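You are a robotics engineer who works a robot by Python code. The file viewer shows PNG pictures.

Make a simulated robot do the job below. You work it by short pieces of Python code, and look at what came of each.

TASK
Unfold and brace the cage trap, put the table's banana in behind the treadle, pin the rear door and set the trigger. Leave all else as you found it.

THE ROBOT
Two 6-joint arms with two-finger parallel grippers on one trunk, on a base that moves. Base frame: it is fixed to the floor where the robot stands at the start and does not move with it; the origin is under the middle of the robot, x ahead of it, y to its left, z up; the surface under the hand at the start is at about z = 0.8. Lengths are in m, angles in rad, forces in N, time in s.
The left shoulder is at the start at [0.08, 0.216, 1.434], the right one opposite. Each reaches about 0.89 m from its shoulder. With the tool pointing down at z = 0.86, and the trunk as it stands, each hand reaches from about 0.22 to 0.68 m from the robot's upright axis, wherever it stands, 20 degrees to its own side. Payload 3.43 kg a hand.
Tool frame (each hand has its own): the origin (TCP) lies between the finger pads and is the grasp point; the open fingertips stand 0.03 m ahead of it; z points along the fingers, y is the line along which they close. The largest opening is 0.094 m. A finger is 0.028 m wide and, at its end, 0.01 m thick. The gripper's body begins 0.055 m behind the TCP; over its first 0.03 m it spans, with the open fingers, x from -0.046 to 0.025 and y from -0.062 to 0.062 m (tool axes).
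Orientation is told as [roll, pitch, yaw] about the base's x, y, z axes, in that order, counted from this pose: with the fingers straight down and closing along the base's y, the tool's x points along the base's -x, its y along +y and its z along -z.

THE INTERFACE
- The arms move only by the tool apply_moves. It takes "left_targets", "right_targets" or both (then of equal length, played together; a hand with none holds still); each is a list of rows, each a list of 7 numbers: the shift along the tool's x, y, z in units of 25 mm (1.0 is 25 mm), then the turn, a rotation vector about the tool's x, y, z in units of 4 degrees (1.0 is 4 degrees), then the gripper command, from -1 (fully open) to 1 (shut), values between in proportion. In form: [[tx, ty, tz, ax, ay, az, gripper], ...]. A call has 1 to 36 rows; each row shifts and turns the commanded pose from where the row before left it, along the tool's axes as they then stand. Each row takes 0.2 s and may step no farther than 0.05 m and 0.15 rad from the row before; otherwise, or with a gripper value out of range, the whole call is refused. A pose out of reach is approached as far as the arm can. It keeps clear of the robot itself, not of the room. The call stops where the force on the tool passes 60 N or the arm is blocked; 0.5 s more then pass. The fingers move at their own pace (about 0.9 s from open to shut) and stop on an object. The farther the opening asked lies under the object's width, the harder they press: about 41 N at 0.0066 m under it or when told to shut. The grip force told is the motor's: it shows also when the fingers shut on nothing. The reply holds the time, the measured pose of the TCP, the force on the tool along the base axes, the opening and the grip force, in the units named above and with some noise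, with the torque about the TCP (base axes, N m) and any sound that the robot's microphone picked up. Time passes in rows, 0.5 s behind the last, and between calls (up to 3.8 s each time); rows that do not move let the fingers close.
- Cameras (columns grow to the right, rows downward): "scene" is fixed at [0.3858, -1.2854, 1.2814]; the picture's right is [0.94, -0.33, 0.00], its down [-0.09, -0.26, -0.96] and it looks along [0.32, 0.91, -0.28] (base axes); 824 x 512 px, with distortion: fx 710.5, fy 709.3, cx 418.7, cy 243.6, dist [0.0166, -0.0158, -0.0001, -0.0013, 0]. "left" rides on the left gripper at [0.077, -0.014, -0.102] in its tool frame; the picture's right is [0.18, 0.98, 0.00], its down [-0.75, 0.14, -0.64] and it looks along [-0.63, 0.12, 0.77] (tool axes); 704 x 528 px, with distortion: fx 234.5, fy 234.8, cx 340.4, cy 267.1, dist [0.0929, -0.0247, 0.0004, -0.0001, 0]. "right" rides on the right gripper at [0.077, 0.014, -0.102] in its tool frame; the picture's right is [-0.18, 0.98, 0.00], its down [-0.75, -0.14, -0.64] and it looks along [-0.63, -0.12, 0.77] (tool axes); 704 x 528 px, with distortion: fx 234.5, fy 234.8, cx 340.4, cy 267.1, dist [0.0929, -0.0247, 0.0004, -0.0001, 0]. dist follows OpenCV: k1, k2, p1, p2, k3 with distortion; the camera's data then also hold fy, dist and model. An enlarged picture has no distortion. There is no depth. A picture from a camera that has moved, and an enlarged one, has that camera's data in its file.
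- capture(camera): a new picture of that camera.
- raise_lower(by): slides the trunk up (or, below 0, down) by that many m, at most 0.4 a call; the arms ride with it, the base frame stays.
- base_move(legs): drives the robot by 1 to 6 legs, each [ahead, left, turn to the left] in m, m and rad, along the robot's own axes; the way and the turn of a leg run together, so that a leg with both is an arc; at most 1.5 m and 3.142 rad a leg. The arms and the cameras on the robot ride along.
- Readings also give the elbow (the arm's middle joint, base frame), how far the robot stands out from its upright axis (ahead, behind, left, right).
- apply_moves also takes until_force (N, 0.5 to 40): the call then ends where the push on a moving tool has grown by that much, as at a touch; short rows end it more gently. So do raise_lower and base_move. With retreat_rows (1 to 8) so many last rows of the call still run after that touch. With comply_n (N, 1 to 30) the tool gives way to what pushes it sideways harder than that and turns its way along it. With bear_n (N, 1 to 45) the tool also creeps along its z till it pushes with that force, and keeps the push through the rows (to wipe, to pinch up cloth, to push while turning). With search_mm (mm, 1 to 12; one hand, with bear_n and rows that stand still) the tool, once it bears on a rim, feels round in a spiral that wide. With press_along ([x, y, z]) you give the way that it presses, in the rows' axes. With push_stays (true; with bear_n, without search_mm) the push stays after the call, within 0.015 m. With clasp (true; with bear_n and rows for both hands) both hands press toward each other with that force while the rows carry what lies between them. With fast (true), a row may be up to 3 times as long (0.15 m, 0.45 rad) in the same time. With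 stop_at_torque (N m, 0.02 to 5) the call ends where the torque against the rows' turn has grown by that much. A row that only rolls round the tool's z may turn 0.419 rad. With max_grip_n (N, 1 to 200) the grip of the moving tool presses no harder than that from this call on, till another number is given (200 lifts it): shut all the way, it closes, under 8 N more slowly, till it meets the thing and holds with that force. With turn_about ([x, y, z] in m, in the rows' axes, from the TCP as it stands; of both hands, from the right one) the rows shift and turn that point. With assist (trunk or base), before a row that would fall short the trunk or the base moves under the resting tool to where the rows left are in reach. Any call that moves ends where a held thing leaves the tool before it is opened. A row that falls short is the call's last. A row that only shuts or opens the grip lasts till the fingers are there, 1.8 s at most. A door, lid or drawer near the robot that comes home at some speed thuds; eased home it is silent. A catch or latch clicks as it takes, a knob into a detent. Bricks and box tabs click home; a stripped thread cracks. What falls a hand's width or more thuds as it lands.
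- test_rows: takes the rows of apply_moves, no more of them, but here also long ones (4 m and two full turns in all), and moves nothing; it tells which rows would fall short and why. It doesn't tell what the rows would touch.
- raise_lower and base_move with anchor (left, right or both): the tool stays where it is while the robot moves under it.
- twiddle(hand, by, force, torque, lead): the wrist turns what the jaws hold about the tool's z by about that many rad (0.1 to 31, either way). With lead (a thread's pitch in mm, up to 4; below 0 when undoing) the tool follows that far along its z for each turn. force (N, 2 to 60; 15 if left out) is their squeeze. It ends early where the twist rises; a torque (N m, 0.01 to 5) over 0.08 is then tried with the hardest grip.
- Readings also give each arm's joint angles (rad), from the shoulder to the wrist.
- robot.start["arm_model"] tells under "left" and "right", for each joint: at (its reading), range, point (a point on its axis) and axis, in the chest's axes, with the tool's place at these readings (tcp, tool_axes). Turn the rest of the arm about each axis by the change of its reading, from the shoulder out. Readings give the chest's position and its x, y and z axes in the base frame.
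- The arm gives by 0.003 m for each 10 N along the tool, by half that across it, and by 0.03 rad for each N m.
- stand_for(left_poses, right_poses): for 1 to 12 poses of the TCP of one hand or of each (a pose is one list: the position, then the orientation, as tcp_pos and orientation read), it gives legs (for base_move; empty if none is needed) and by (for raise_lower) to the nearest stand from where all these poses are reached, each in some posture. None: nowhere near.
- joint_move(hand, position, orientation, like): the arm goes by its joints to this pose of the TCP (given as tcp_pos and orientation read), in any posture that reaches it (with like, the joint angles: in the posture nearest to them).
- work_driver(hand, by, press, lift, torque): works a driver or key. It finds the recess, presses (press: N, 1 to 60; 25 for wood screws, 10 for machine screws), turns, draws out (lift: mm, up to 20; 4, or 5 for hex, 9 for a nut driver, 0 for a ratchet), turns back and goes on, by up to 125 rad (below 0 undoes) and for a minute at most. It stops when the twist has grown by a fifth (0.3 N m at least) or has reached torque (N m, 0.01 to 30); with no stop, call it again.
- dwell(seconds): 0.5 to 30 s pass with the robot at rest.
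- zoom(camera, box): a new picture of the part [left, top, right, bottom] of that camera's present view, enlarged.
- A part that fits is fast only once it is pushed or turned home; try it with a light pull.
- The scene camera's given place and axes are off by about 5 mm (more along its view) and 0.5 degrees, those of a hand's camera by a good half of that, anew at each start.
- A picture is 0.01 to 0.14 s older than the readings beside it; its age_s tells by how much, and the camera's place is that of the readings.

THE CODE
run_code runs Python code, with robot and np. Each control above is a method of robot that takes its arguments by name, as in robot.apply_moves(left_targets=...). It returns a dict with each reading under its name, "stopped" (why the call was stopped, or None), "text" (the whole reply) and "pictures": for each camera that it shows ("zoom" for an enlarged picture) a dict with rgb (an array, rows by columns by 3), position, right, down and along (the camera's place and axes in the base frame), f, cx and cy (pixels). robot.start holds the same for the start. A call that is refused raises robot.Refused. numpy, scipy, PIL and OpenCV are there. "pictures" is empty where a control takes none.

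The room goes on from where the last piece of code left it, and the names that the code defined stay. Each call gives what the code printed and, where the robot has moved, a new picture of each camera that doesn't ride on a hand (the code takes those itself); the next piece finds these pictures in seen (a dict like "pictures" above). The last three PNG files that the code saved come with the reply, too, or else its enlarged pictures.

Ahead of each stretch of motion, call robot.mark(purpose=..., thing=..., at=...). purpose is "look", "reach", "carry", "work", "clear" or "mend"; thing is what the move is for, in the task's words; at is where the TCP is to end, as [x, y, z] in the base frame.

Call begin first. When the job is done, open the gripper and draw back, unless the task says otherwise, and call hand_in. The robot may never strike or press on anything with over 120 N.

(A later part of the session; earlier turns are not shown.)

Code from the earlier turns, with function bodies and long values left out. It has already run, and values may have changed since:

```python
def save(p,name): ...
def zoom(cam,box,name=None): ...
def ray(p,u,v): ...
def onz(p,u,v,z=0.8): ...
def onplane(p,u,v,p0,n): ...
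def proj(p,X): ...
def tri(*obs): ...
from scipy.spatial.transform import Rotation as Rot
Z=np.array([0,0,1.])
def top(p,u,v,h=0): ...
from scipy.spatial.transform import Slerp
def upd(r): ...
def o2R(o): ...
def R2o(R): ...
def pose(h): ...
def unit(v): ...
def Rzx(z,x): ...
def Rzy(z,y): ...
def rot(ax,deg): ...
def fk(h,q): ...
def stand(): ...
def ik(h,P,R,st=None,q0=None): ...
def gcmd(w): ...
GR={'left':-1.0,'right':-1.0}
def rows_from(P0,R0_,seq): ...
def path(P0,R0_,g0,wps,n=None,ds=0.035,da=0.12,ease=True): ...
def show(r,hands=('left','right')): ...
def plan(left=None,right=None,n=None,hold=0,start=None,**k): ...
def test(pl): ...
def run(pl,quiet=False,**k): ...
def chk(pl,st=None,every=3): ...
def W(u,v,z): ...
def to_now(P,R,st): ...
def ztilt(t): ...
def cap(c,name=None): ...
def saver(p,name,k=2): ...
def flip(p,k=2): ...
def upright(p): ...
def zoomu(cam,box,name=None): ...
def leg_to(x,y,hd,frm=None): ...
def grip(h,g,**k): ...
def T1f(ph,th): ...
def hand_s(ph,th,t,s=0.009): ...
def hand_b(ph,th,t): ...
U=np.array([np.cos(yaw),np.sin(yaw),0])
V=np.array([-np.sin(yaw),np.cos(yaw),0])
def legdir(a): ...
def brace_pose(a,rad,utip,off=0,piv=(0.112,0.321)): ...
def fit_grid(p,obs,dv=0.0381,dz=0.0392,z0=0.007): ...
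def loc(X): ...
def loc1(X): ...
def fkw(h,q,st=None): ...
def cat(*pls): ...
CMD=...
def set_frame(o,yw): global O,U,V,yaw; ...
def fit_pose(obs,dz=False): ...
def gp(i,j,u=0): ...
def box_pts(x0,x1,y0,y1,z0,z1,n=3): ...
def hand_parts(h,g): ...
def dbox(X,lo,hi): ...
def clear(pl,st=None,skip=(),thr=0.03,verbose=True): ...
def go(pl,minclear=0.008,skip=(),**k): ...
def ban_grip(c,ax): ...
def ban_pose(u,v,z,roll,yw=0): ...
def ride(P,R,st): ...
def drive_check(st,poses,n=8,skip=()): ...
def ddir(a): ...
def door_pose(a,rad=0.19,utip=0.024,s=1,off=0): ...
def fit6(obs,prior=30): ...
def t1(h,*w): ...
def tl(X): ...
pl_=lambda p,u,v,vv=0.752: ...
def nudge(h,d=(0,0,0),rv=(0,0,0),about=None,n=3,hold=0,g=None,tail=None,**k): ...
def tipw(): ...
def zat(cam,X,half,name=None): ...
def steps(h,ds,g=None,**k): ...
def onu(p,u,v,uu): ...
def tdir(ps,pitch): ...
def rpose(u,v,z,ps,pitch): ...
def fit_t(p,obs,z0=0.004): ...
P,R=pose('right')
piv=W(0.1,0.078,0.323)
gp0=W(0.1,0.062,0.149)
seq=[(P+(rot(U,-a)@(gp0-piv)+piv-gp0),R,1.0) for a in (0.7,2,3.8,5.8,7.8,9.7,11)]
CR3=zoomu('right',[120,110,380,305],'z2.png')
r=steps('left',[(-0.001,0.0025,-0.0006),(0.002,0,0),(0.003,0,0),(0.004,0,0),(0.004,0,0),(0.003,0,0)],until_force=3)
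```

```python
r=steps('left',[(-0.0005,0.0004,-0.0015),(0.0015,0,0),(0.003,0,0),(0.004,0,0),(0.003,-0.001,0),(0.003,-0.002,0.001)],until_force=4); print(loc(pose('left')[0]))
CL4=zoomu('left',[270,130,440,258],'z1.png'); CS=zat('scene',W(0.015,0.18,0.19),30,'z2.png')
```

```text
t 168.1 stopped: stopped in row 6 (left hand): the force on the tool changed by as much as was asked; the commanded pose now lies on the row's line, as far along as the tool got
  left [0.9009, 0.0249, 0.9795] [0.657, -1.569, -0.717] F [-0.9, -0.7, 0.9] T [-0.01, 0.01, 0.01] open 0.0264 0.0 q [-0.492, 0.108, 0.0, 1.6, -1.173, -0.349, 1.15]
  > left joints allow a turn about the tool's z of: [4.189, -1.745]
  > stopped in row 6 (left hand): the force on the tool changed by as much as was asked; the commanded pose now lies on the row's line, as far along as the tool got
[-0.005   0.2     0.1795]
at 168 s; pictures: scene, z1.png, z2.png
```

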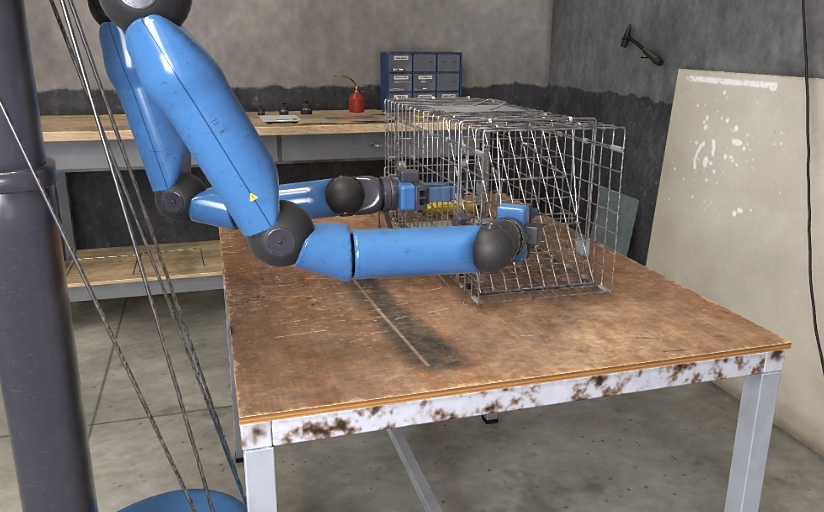

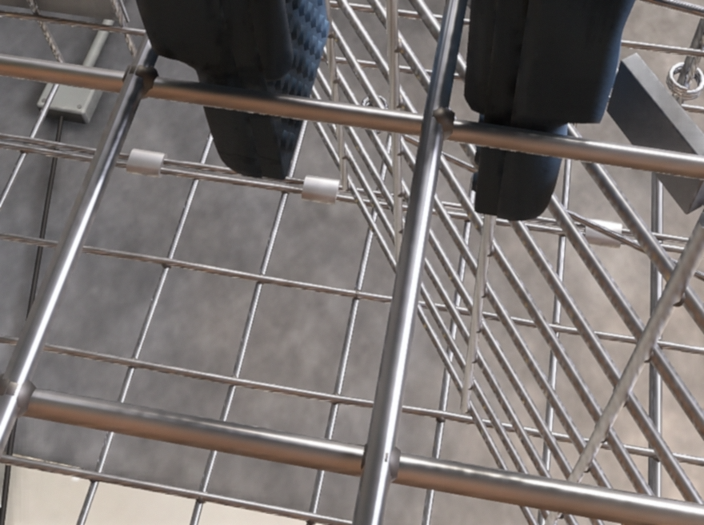

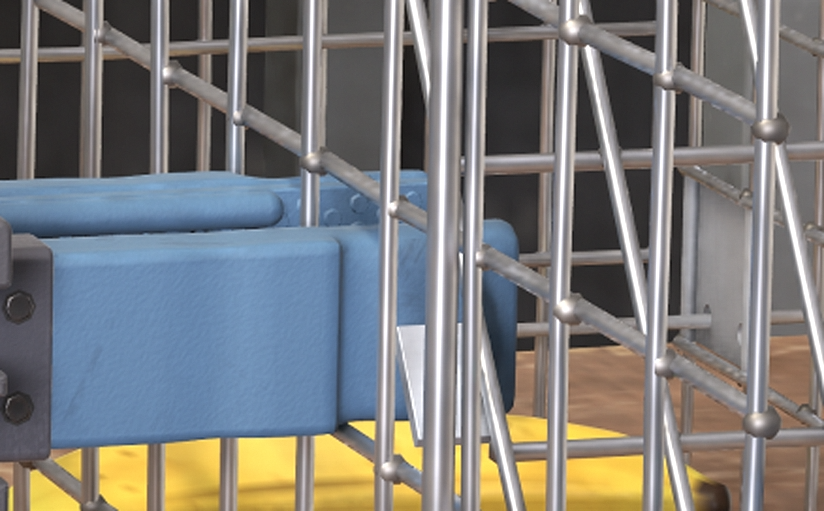

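```python
robot.mark(purpose='work',thing='front door',at=[float(x) for x in W(-0.0065,0.181,0.1855)])
r=steps('left',[(-0.001,-0.003,0.001)]+[(0,-0.0032,0.001)]*5,until_force=14); print(loc(pose('left')[0])); show(r,('right',))
CS=zat('scene',W(0.015,0.18,0.19),30,'z1.png'); CR3=zoomu('right',[60,110,380,350],'z2.png'); CS2=zoom('scene',[460,215,630,320],'z3.png')
```

```text
t 169.7 stopped: None
  left [0.8984, 0.0083, 0.9863] [0.041, -1.571, -0.101] F [0.0, 4.6, 0.4] T [-0.03, 0.0, 0.06] open 0.0261 0.0 q [-0.536, 0.122, 0.0, 1.606, -1.185, -0.4, 1.155]
  > left joints allow a turn about the tool's z of: [4.189, -1.745]
[-0.0064  0.1833  0.1863]
t 169.7 stopped: None
  right [0.9852, -0.1647, 0.9551] [1.539, -0.007, -0.761] F [-1.1, -1.4, -5.5] T [-0.08, -0.09, 0.0] open 0.0222 4.3 q [0.257, 0.339, 0.0, 1.232, 1.532, -0.956, 0.014]
  > left joints allow a turn about the tool's z of: [4.189, -1.745]
at 170 s; pictures: scene, z1.png, z2.png, z3.png
```

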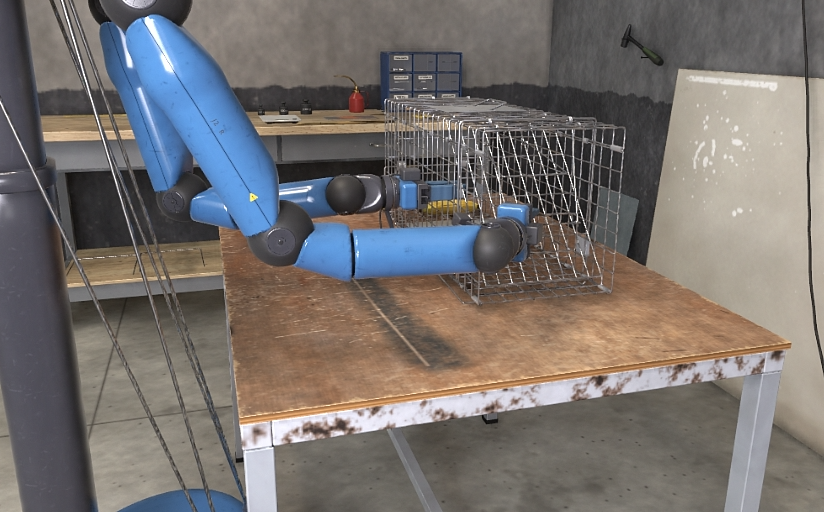

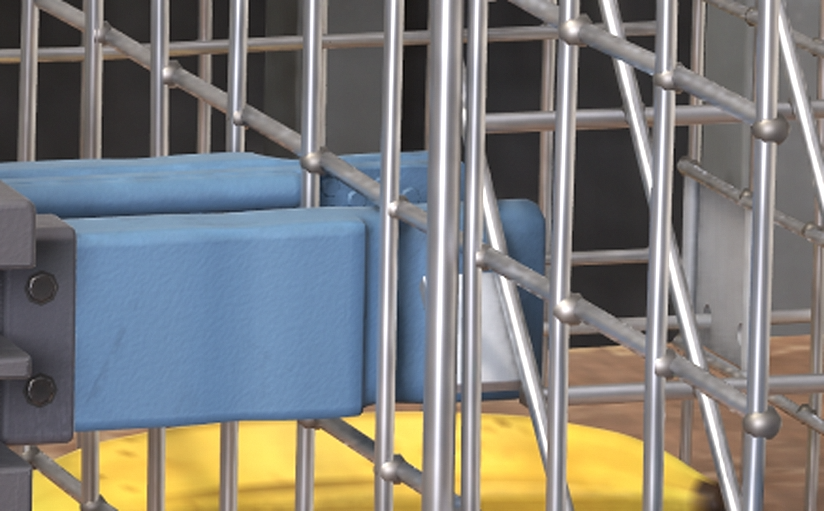

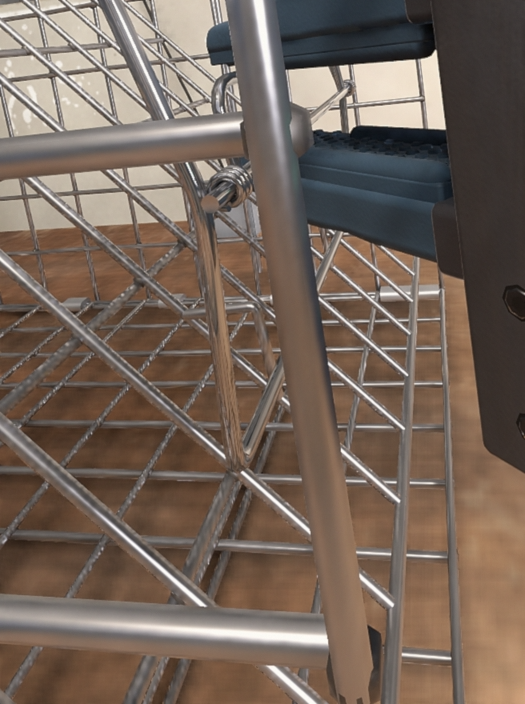

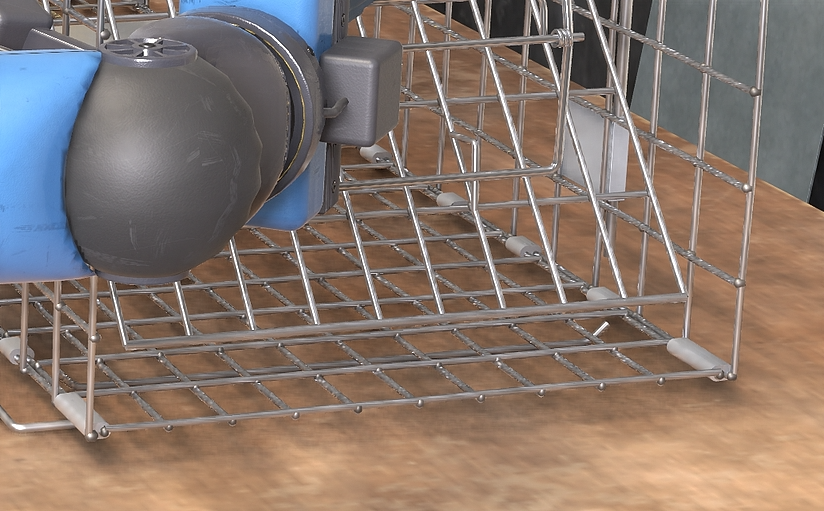

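```python
print('edge near',onu(CS2,126,346,0.0184),'far',onu(CS2,686,298,0.2546))
n_=np.cross(ray(CR3,392,640)[1],ray(CR3,416,270)[1]); Eg=onplane(CS2,190,338,CR3['position'],n_); print('edge',loc(Eg))
def hookpose(u,v,z,ps,pitch,w=0.06):
    P,R=rpose(u,v,z,ps,pitch); return (P+R[:,1]*w/2*np.sign(R[2,1]),R)
P,R=pose('right'); zt=R[:,2]
pre=hookpose(0.043-0.028*0.707,0.011-0.028*0.707,0.0305,45,10)
robot.mark(purpose='reach',thing='front door',at=[float(x) for x in hookpose(0.043,0.011,0.0305,45,10)[0]])
g=gcmd(0.036)
s0=[(P,R,g)]*3+[(P-0.012*zt,R,g)]
GR['right']=g
pl=cat({'right':(s0,rows_from(P,R,s0))},plan(right=[(P-0.05*zt-0.012*V-0.004*Z,R,gcmd(0.045)),(pre[0]+0.03*Z,pre[1],gcmd(0.06)),pre],start={'right':s0[-1][:2]},ds=0.02))
r=go(pl,minclear=0.008,max_grip_n=200); show(r,('left',))
DR=zoomu('right',[170,60,490,300],'z2.png'); DS=zoom('scene',[460,215,630,320],'z3.png')
```

```text
edge near [0.0184 0.0102 0.0399] far [0.2546 0.0092 0.0377]
edge [0.0439 0.0091 0.0411]
right ikerr 0.0000 qend [ 0.36  0.08  0.    1.38  1.43 -0.96 -0.01] {'fingers/near': (0.007, 11), 'fingers/floor': (0.012, 13), 'fingers/table': (0.021, 13), 'body/table': (0.017, 13), 'cam/near': (0.021, 0)} rows 14
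Traceback (most recent call last):
  File "code104", line 13, in <module>
    r=go(pl,minclear=0.008,max_grip_n=200); show(r,('left',))
  File "code47", line 36, in go
    if c<minclear or 'every row' not in t: raise RuntimeError(f'not run: clearance {c:.3f}; {t}')
                                           ^^^^^^^^^^^^^^^^^^^^^^^^^^^^^^^^^^^^^^^^^^^^^^^^^^^^^^
RuntimeError: not run: clearance 0.007; every row is in reach
at 170 s; pictures: scene
```

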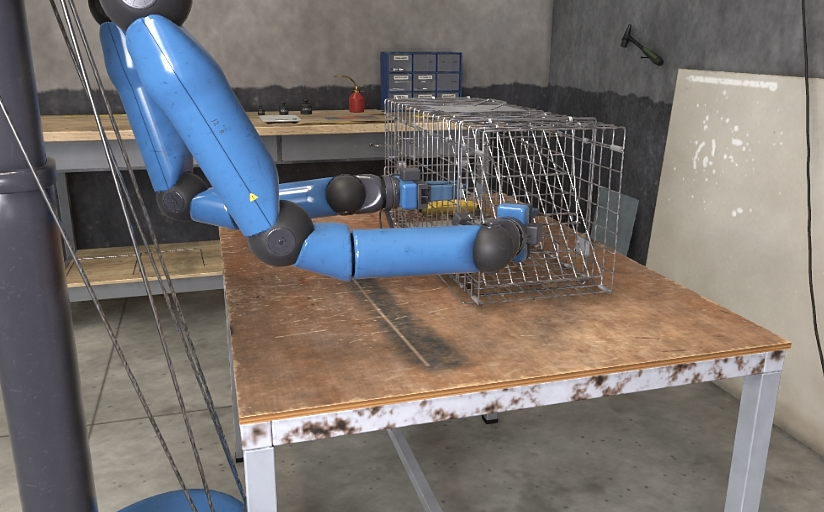

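```python
pre=hookpose(0.052-0.03*0.707,0.015-0.03*0.707,0.030,45,10)
GR['right']=g
pl=cat({'right':(s0,rows_from(P,R,s0))},plan(right=[(P-0.05*zt-0.014*V-0.004*Z,R,gcmd(0.045)),(pre[0]+0.03*Z,pre[1],gcmd(0.06)),pre],start={'right':s0[-1][:2]},ds=0.02))
r=go(pl,minclear=0.008,max_grip_n=200); show(r,('left',))
DR=zoomu('right',[170,60,490,300],'z2.png'); DS=zoom('scene',[460,215,630,320],'z3.png')
```

```text
right ikerr 0.0000 qend [ 0.35  0.1   0.    1.36  1.44 -0.95 -0.01] {'fingers/near': (0.009, 11), 'fingers/floor': (0.011, 13), 'fingers/table': (0.02, 13), 'body/table': (0.016, 13), 'cam/near': (0.021, 0)} rows 14
t 173.2 stopped: None
  right [0.9048, -0.1969, 0.8634] [1.398, -0.003, -0.853] F [-0.6, 0.2, 0.6] T [-0.01, 0.01, -0.01] open 0.0608 0.0 q [0.337, 0.108, 0.0, 1.346, 1.445, -0.939, -0.023]
  > right joints allow a turn about the tool's z of: [2.967, -2.967]
t 173.2 stopped: None
  left [0.8979, 0.0079, 0.9864] [-0.059, -1.568, -0.002] F [0.2, 3.4, -0.3] T [-0.06, 0.01, 0.12] open 0.0261 0.1 q [-0.538, 0.122, 0.0, 1.604, -1.187, -0.401, 1.157]
  > right joints allow a turn about the tool's z of: [2.967, -2.967]
at 173 s; pictures: scene, z2.png, z3.png
```

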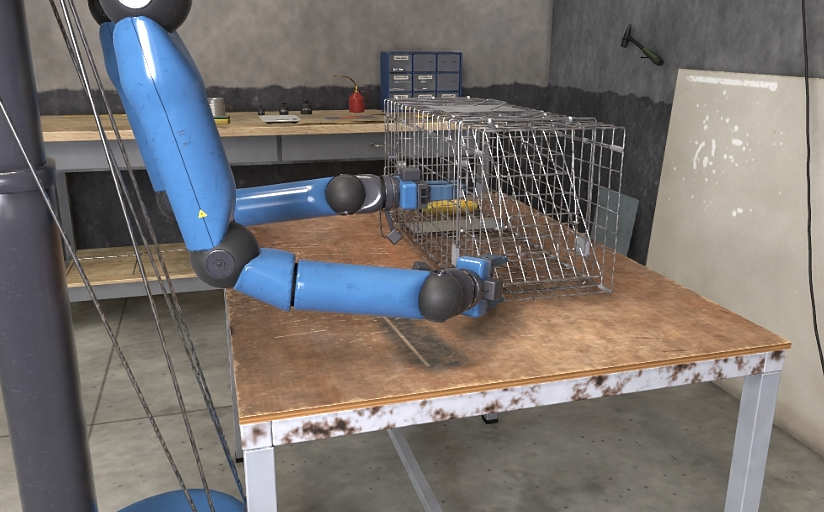

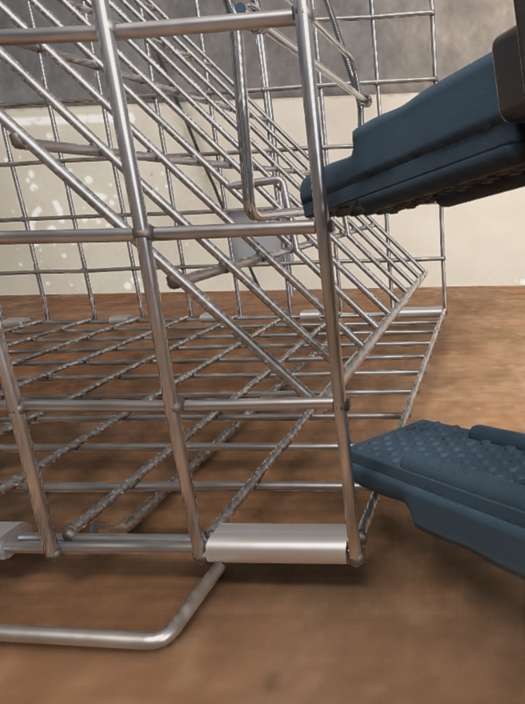

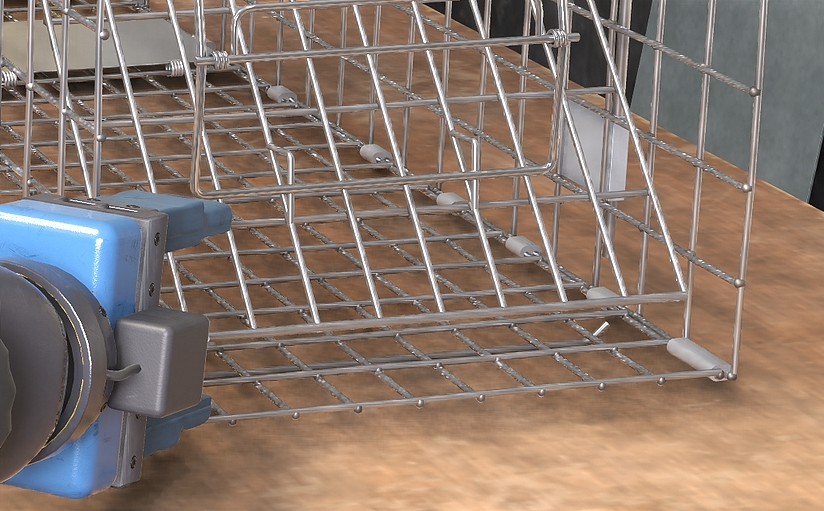

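```python
def lift_pose(dl):
    Ev,Ez=0.2677-0.383*np.cos(np.radians(dl)),0.3225-0.383*np.sin(np.radians(dl))
    k=[5,25,36,47.4]
    off=np.interp(dl,k,[0.012,0.012,0.011,0.007]); ps=np.interp(dl,k,[18,24,35,45]); u=np.interp(dl,k,[0.038,0.038,0.038,0.052]); pt=np.interp(dl,k,[0,3,7,10])
    return hookpose(u,Ev+off,Ez-0.004,ps,pt)
r=go(plan(right=[hookpose(0.053,0.016,0.030,45,10)],n=6),minclear=0.005,until_force=3)
if not r['stopped']:
    robot.mark(purpose='work',thing='front door',at=[float(x) for x in lift_pose(6)[0]])
    ER=zoomu('right',[170,60,490,300],'z1.png')
    seq=[(*lift_pose(d),GR['right']) for d in (47.4,46.6,45.4,44,42.5,41,39.5,38)]
    r=go({'right':(seq,rows_from(*CMD['right'],seq))},minclear=0.005,until_force=12)
DR=zoomu('right',[170,60,490,300],'z2.png'); DS=zoom('scene',[440,170,680,320],'z3.png')
```

```text
right ikerr 0.0000 qend [ 0.29  0.16  0.    1.28  1.45 -0.88 -0.02] {'fingers/near': (0.008, 1), 'fingers/floor': (0.01, 0), 'fingers/table': (0.019, 0), 'body/near': (0.013, 5), 'body/table': (0.015, 0)} rows 6
t 174.9 stopped: None
  right [0.9279, -0.1795, 0.8673] [1.398, -0.003, -0.851] F [-0.3, 0.6, -0.2] T [0.01, 0.03, 0.02] open 0.0608 0.0 q [0.281, 0.164, 0.0, 1.283, 1.452, -0.885, -0.023]
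  > right joints allow a turn about the tool's z of: [2.967, -2.967]
right ikerr 0.0000 qend [ 0.34  0.04  0.    1.56  1.36 -0.82  0.17] {'fingers/near': (0.01, 0), 'fingers/floor': (0.018, 0), 'fingers/table': (0.027, 0), 'body/near': (0.013, 0), 'body/table': (0.023, 0)} rows 8
t 178.0 stopped: None
  right [0.9091, -0.2191, 0.9171] [1.439, 0.001, -0.994] F [-0.1, -1.9, -3.4] T [-0.08, -0.03, -0.02] open 0.061 1.6 q [0.34, 0.049, 0.0, 1.56, 1.354, -0.824, 0.175]
  > right joints allow a turn about the tool's z of: [2.793, -3.142]
at 178 s; pictures: scene, z1.png, z2.png, z3.png
```

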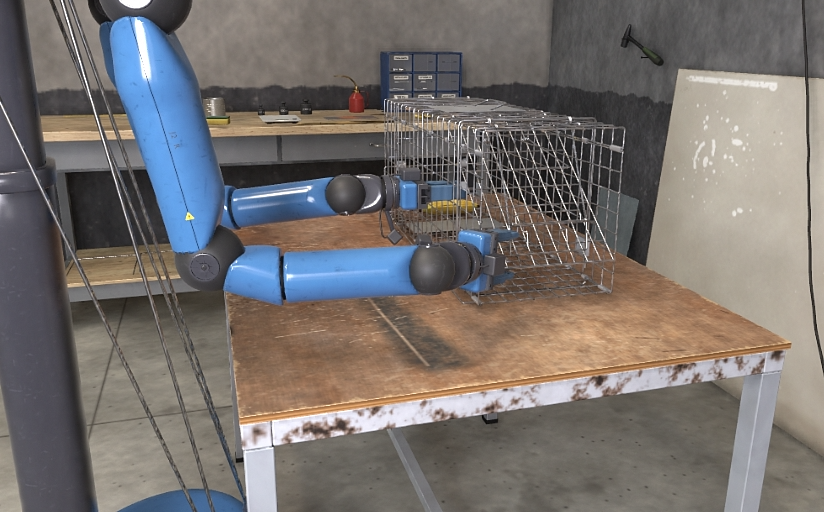

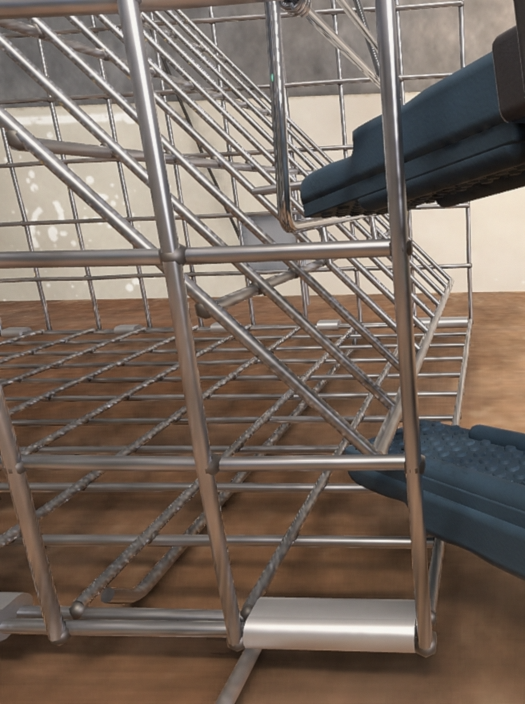

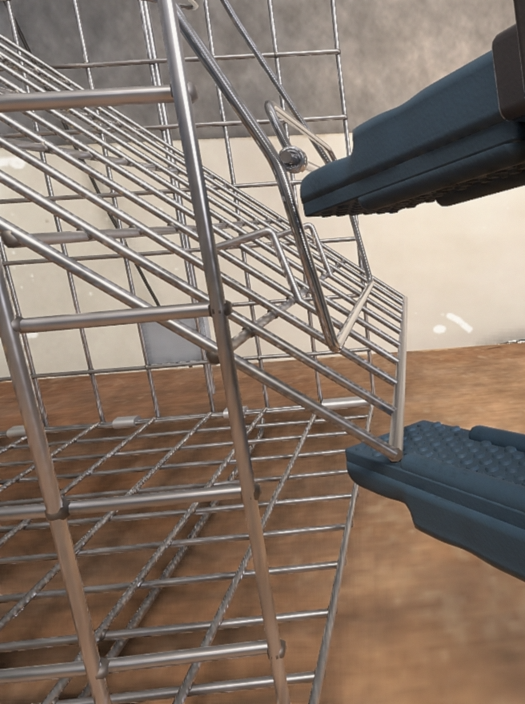

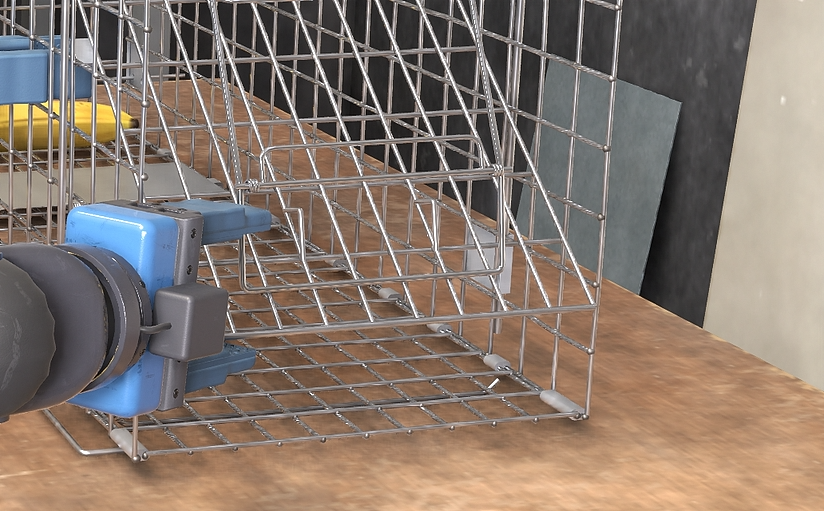

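```python
ds_=[37,35,32.5,30,27.5,25,22.5,20,17.5,15,13,11.5,10.5]
sr=[(*lift_pose(d),GR['right']) for d in ds_]
P,R=pose('left')
sl=path(P,R,GR['left'],[(P-0.008*U+0.005*V-0.002*Z,R),(P-0.04*U+0.006*V-0.002*Z,R),(P-0.075*U+0.0*V-0.01*Z,Rzx(ztilt(80),-Z),gcmd(0.02))],n=len(sr))
r=go({'right':(sr,rows_from(*CMD['right'],sr)),'left':(sl,rows_from(P,R,sl))},minclear=0.005,skip=[('fingers','near')])
DR=zoomu('right',[170,60,490,300],'z2.png'); DS=zoom('scene',[420,90,720,276],'z3.png'); DL=upright(cap('left')); save(DL,'l.png')
```

```text
right ikerr 0.0000 qend [ 0.41 -0.    0.    2.06  0.93 -0.74  0.79] {} rows 13
left ikerr 0.0000 qend [-0.62 -0.05  0.    1.88 -0.81 -0.62  0.79] {'fingers/brace': (0.023, 0)} rows 13
t 181.1 stopped: None
  right [0.8942, -0.2847, 1.0803] [1.553, 0.002, -1.3] F [0.2, -0.9, -2.9] T [-0.02, 0.01, 0.02] open 0.0609 1.1 q [0.398, 0.003, 0.0, 2.058, 0.909, -0.742, 0.803]
  left [0.8241, 0.0109, 0.9746] [0.014, -1.393, -0.079] F [0.6, 0.1, -0.1] T [0.02, 0.03, 0.01] open 0.0206 0.0 q [-0.613, -0.052, 0.0, 1.885, -0.808, -0.62, 0.785]
  > left joints allow a turn about the tool's z of: [3.665, -2.094]
  > right joints allow a turn about the tool's z of: [2.094, -3.665]
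at 181 s; pictures: scene, z2.png, z3.png, l.png
```

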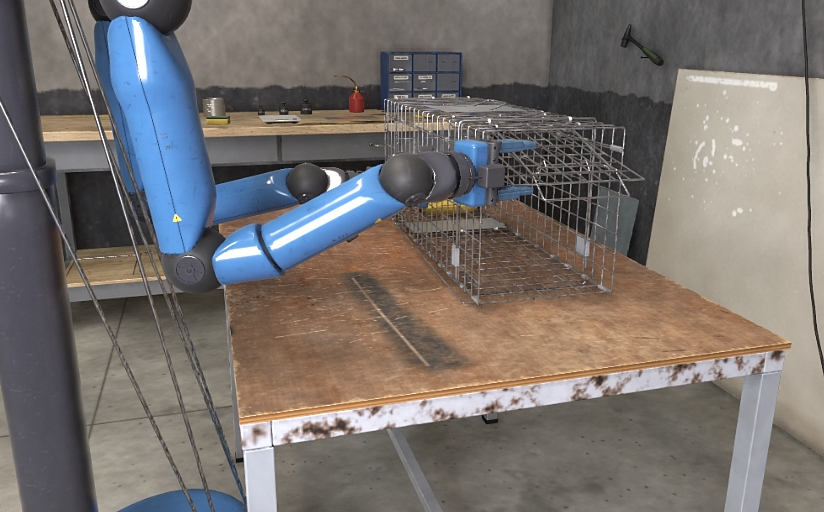

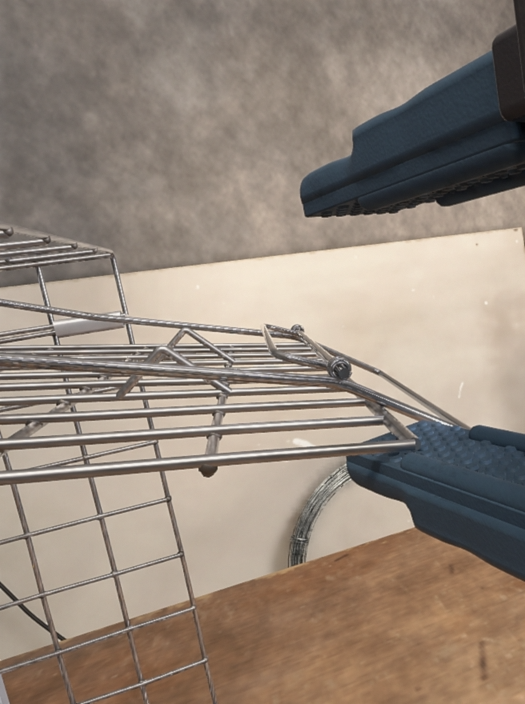

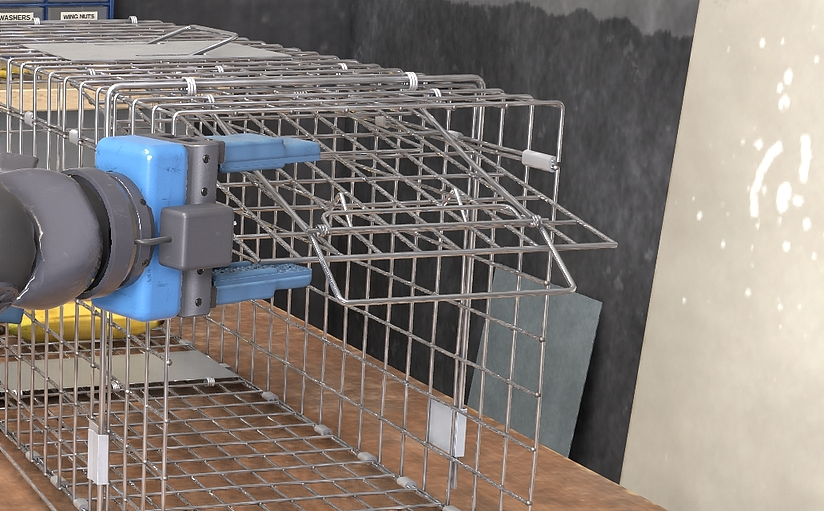

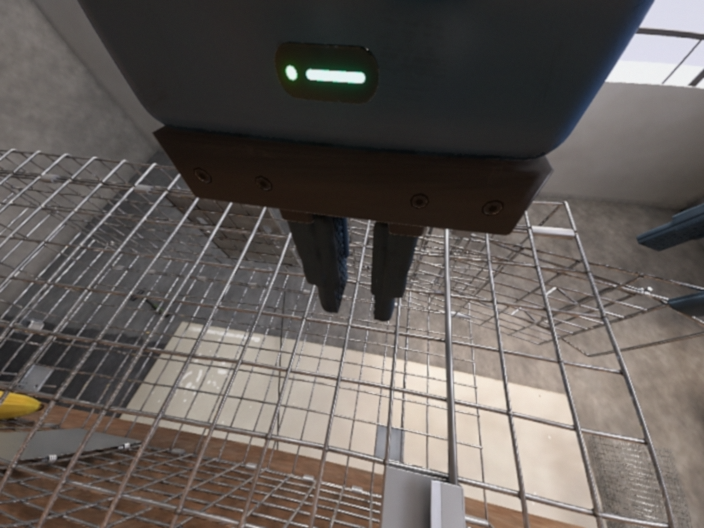

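```python
EL0=zat('left',W(0.005,0.09,0.29),40,'z1.png')
sr=[(*lift_pose(d),GR['right']) for d in (9.7,8.8,7.9,7,6.1,5.2,4.5)]
r=go({'right':(sr,rows_from(*CMD['right'],sr))},until_force=4)
EL1=zat('left',W(0.005,0.09,0.29),40,'z2.png'); ES=zoom('scene',[420,90,720,276],'z3.png')
```

```text
right ikerr 0.0000 qend [ 0.4   0.04  0.    2.14  0.81 -0.79  0.93] {} rows 7
t 183.0 stopped: None
  right [0.8949, -0.2886, 1.1191] [1.564, 0.002, -1.323] F [-1.9, 0.3, -6.0] T [-0.03, 0.06, -0.03] open 0.0616 3.1 q [0.4, 0.044, 0.0, 2.14, 0.799, -0.798, 0.944]
  > right joints allow a turn about the tool's z of: [1.92, -3.84]
at 183 s; pictures: scene, z1.png, z2.png, z3.png
```

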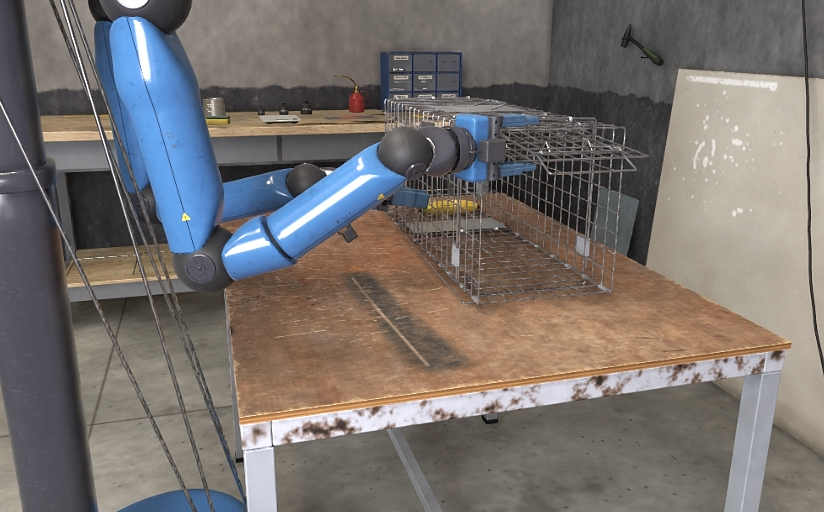

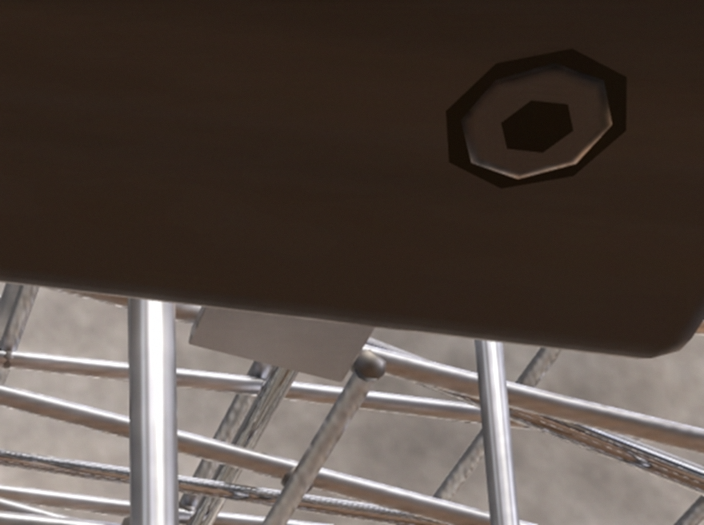

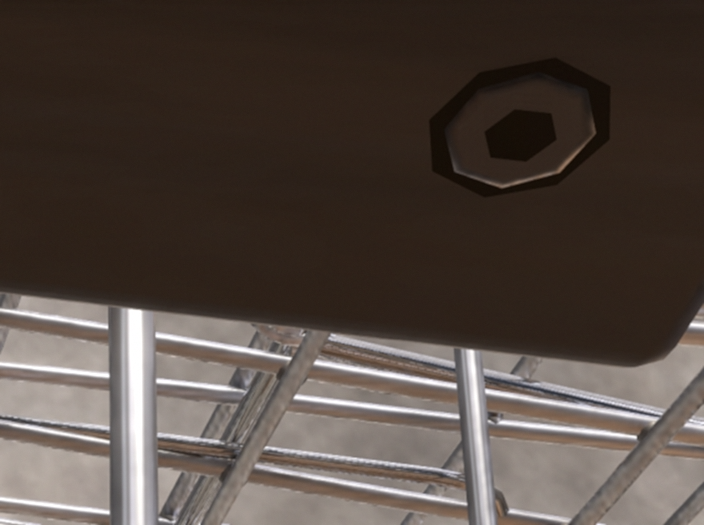

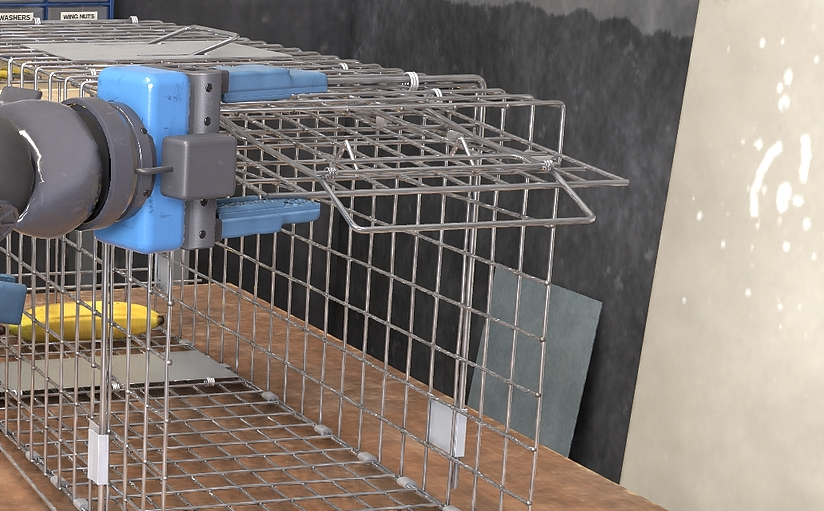

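```python
print('tab',[onu(EL0,*uv,0.0145) for uv in [(190,343),(343,381)]])
def edge_pose(u,v,z,t):
    R=Rzx(ztilt(t),-V); return (W(u,v,z)-R@np.array([0,0.010,0.03]),R)
pre=edge_pose(-0.021,0.0575,0.014,50)
robot.mark(purpose='reach',thing='trigger rod',at=[float(x) for x in edge_pose(-0.012,0.0575,0,50)[0]])
P,R=pose('left')
mid=(W(-0.07,0.09,0.085),Slerp([0,1],Rot.from_matrix([R,pre[1]]))(0.85).as_matrix())
r=go(plan(left=[(*mid,1.0),pre],ds=0.02,da=0.115),minclear=0.003)
FL=zoomu('left',[220,90,480,285],'z1.png'); FS=zat('scene',W(-0.015,0.05,0.015),40,'z2.png')
```

```text
tab [array([0.0145, 0.1071, 0.2827]), array([0.0145, 0.0892, 0.2797])]
left ikerr 0.0000 qend [-0.78  0.34  0.    1.27 -0.58 -0.91  2.36] {'fingers/near': (0.004, 18), 'fingers/floor': (0.019, 18), 'fingers/table': (0.014, 18), 'fingers/brace': (0.025, 15), 'body/table': (0.029, 18)} rows 19
t 187.3 stopped: None
  left [0.8604, -0.1143, 0.8408] [-0.876, 0.005, 1.509] F [-0.2, 0.6, 0.7] T [-0.01, -0.01, -0.01] open 0.0003 29.9 q [-0.77, 0.335, 0.0, 1.271, -0.579, -0.909, 2.367]
  > left joints allow a turn about the tool's z of: [5.236, -0.524]
at 187 s; pictures: scene, z1.png, z2.png
```

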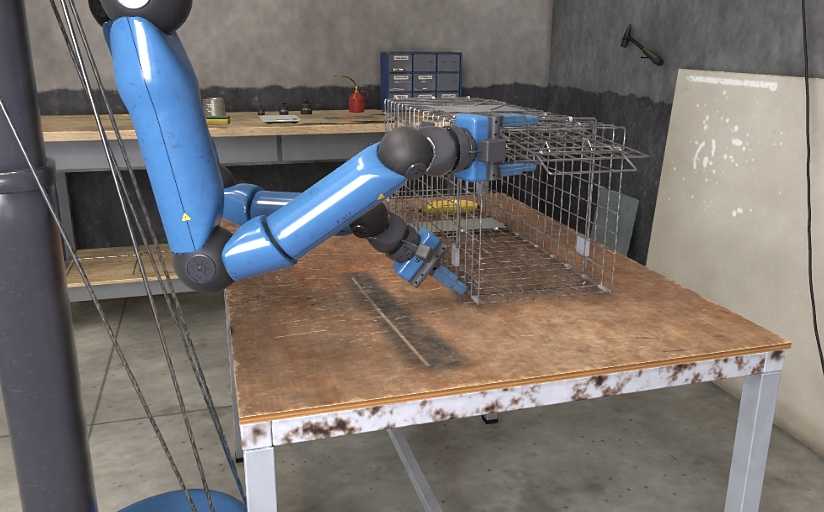

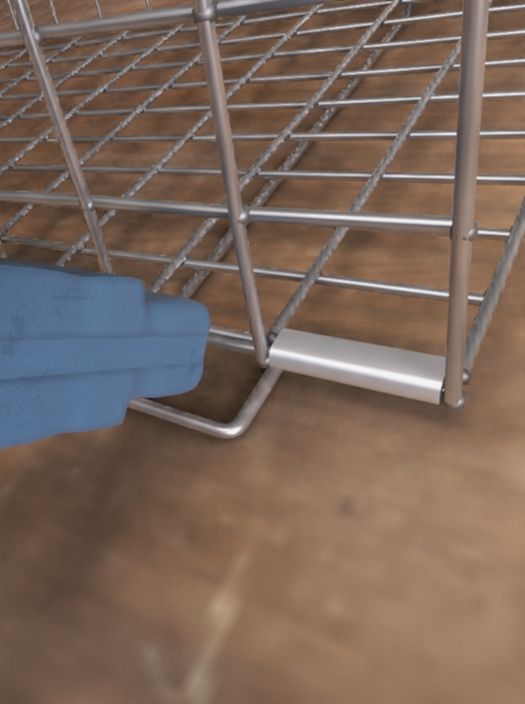

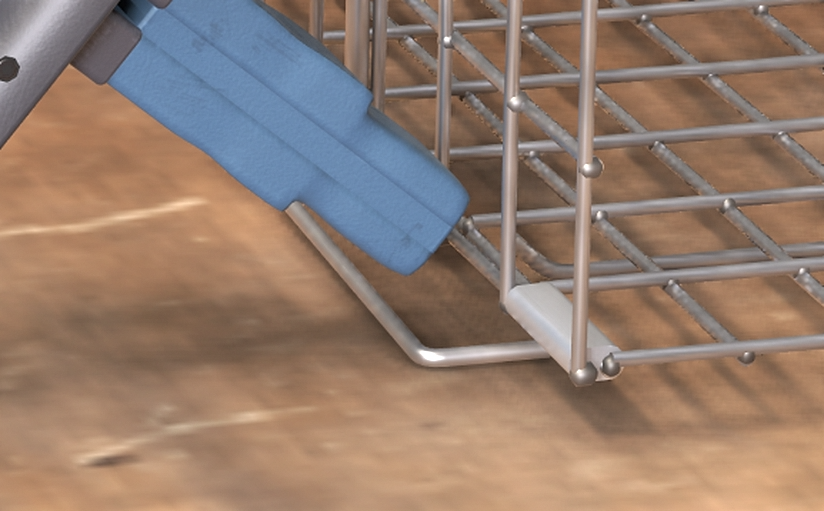

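```python
r=steps('left',[(0.003,0,-0.002),(0.003,0,-0.003),(0.001,0,-0.003),(0,0,-0.003),(0,0,-0.002),(0,0,-0.002),(0,0,-0.0015)],until_force=2.5)
P,R=pose('left'); print('edge',loc(P+R@np.array([0,0.010,0.03])))
FS=zat('scene',W(-0.015,0.05,0.015),40,'z1.png'); FL=zoomu('left',[220,90,480,285],'z2.png')
```

```text
t 189.3 stopped: stopped in row 7 (left hand): the force on the tool changed by as much as was asked; the commanded pose now lies on the row's line, as far along as the tool got
  left [0.8665, -0.116, 0.8274] [-0.876, 0.002, 1.507] F [-0.5, 0.1, 0.9] T [-0.04, 0.02, 0.01] open 0.0003 30.5 q [-0.761, 0.358, 0.0, 1.192, -0.597, -0.859, 2.395]
  > left joints allow a turn about the tool's z of: [5.411, -0.524]
  > stopped in row 7 (left hand): the force on the tool changed by as much as was asked; the commanded pose now lies on the row's line, as far along as the tool got
edge [-0.0133  0.0571  0.0005]
at 189 s; pictures: scene, z1.png, z2.png
```

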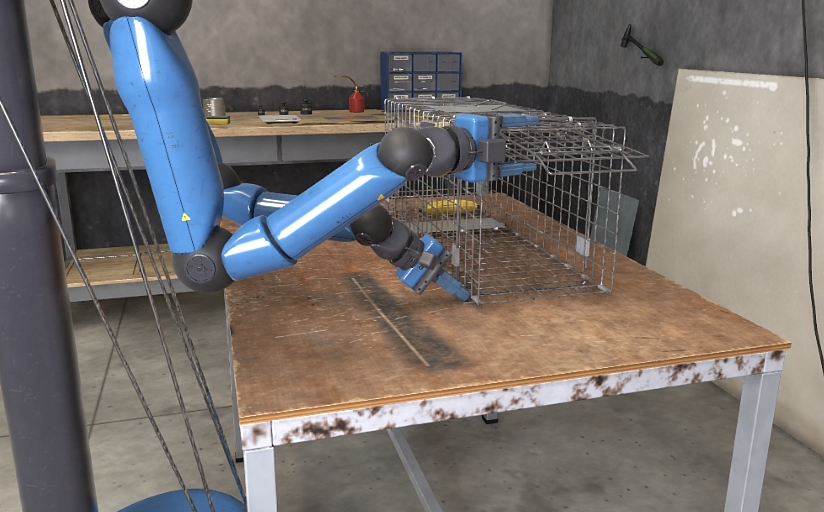

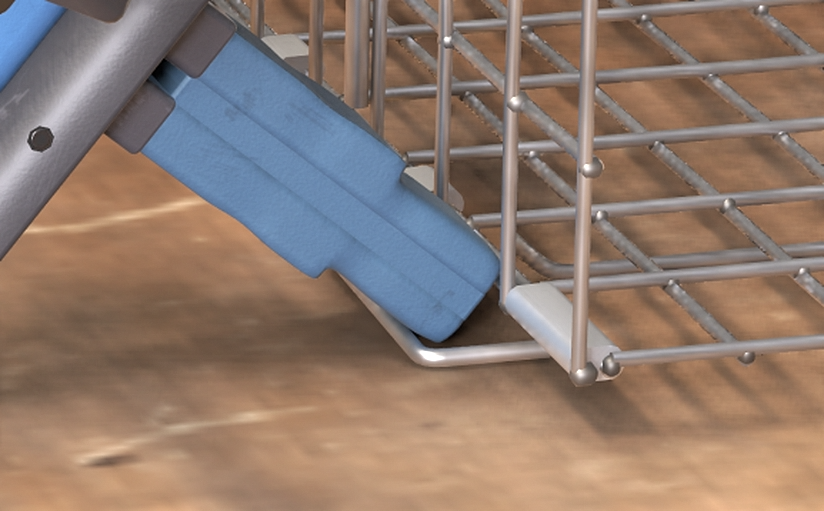

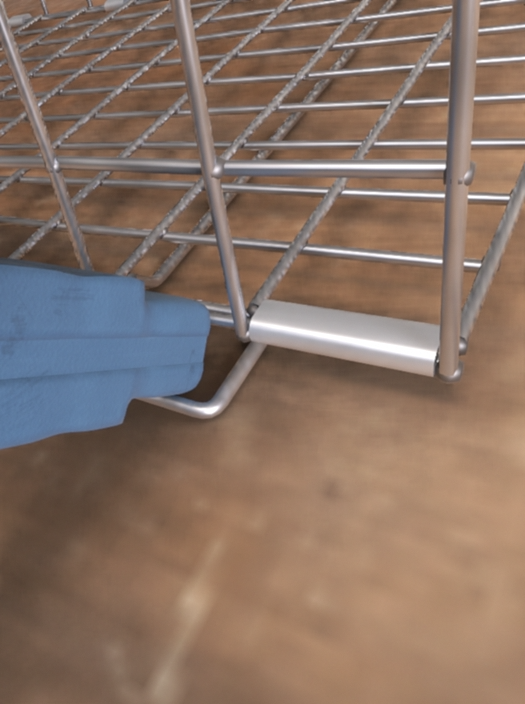

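```python
EYE=W(-0.0085,0.597,0.0095)
robot.mark(purpose='work',thing='trigger rod',at=[float(x) for x in P-0.065*U])
r=nudge('left',(0,0,-0.0008),(0,0,-2.5),about=EYE,n=7,until_force=6)
P,R=pose('left'); print('edge',loc(P+R@np.array([0,0.010,0.03])))
FS=zat('scene',W(-0.03,0.05,0.015),45,'z1.png'); FL=zoomu('left',[220,90,480,285],'z2.png')
```

```text
t 191.1 stopped: None
  left [0.8431, -0.1116, 0.8279] [-0.88, 0.001, 1.466] F [1.1, -1.0, 3.1] T [0.0, -0.05, -0.04] open 0.0003 30.3 q [-0.775, 0.283, 0.0, 1.299, -0.569, -0.869, 2.344]
  > left joints allow a turn about the tool's z of: [5.236, -0.524]
edge [-0.0368  0.0593  0.0011]
at 191 s; pictures: scene, z1.png, z2.png
```

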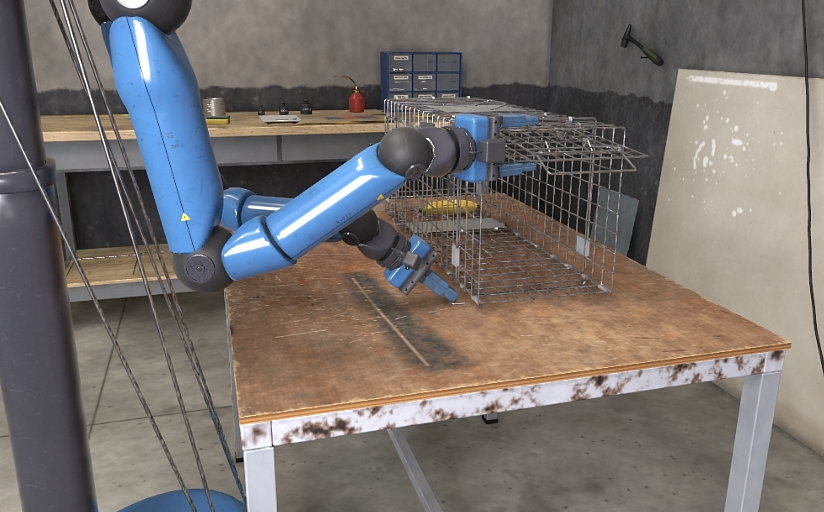

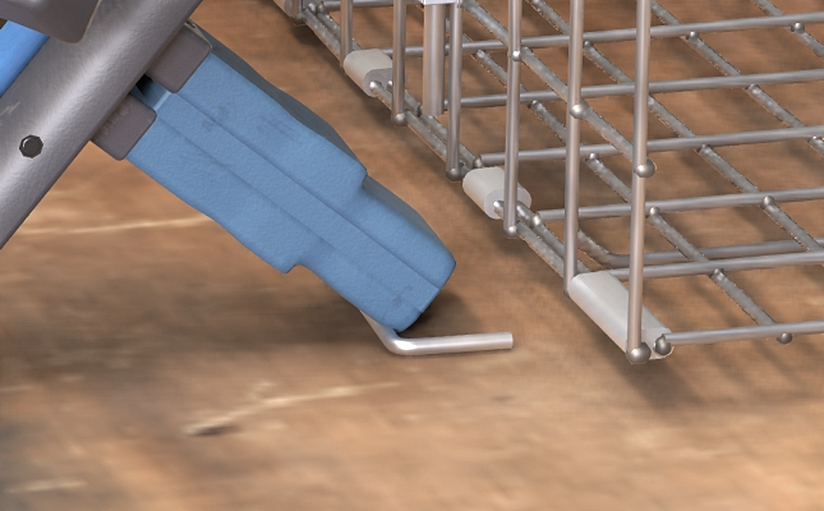

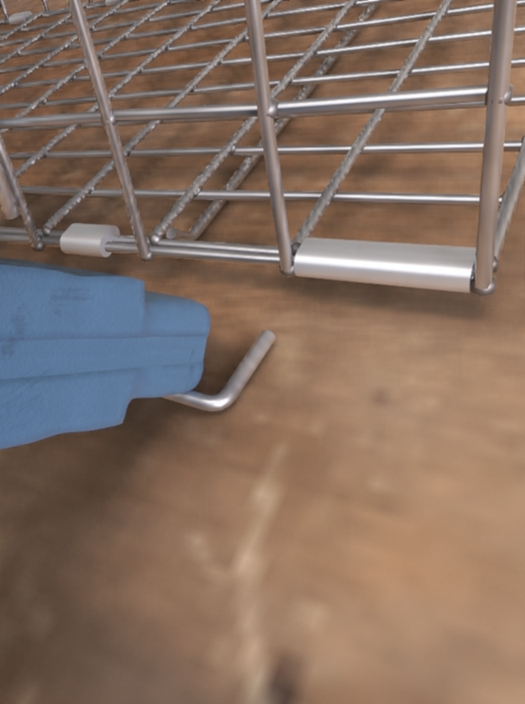

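```python
r=nudge('left',(0,0,0),(0,0,-4.9),about=EYE,n=10,until_force=6)
P,R=pose('left'); e_=loc(P+R@np.array([0,0.010,0.03])); print('edge',e_)
yw=np.degrees(np.arctan2(-(e_[0]-0.002+0.0085),0.597-e_[1])); print('rod yaw',yw)
def rod_dir(yw,el): yw,el=np.radians([yw,el]); return np.cos(yw)*(-np.cos(el)*V+np.sin(el)*Z)-np.sin(yw)*U
if not r['stopped']:
    d=rod_dir(yw,0); gpnt=EYE+0.483*d; gpnt[2]=0.8; Rv=Rzx(-Z,d)
    robot.mark(purpose='reach',thing='trigger rod',at=[float(x) for x in gpnt+0.03*Z])
    r=go(plan(left=[(P+0.012*Z+0.001*U,R),(gpnt+0.047*Z,Rv,gcmd(0.02))],ds=0.015,da=0.11),minclear=0.005,skip=[('fingers','table')])
FS=zat('scene',W(-0.06,0.08,0.02),50,'z1.png'); FL=zoom('left',[200,0,500,260],'z2.png')
```

```text
t 193.4 stopped: None
  left [0.7973, -0.1051, 0.8275] [-0.884, -0.002, 1.381] F [0.5, -0.2, 1.9] T [-0.04, -0.02, -0.03] open 0.0003 30.1 q [-0.801, 0.141, 0.0, 1.491, -0.506, -0.881, 2.246]
  > left joints allow a turn about the tool's z of: [5.236, -0.698]
edge [-0.0829  0.0613  0.0007]
rod yaw 8.121519153290267
left ikerr 0.0000 qend [-0.56  0.58  0.    1.13  0.   -1.71  1.81] {'body/near': (0.012, 10), 'body/table': (0.025, 0), 'body/brace': (0.004, 10), 'forearm/near': (0.018, 10), 'forearm/brace': (0.01, 10)} rows 11
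Traceback (most recent call last):
  File "code112", line 9, in <module>
    r=go(plan(left=[(P+0.012*Z+0.001*U,R),(gpnt+0.047*Z,Rv,gcmd(0.02))],ds=0.015,da=0.11),minclear=0.005,skip=[('fingers','table')])
  File "code47", line 36, in go
    if c<minclear or 'every row' not in t: raise RuntimeError(f'not run: clearance {c:.3f}; {t}')
                                           ^^^^^^^^^^^^^^^^^^^^^^^^^^^^^^^^^^^^^^^^^^^^^^^^^^^^^^
RuntimeError: not run: clearance 0.004; every row is in reach
at 193 s; pictures: scene
```

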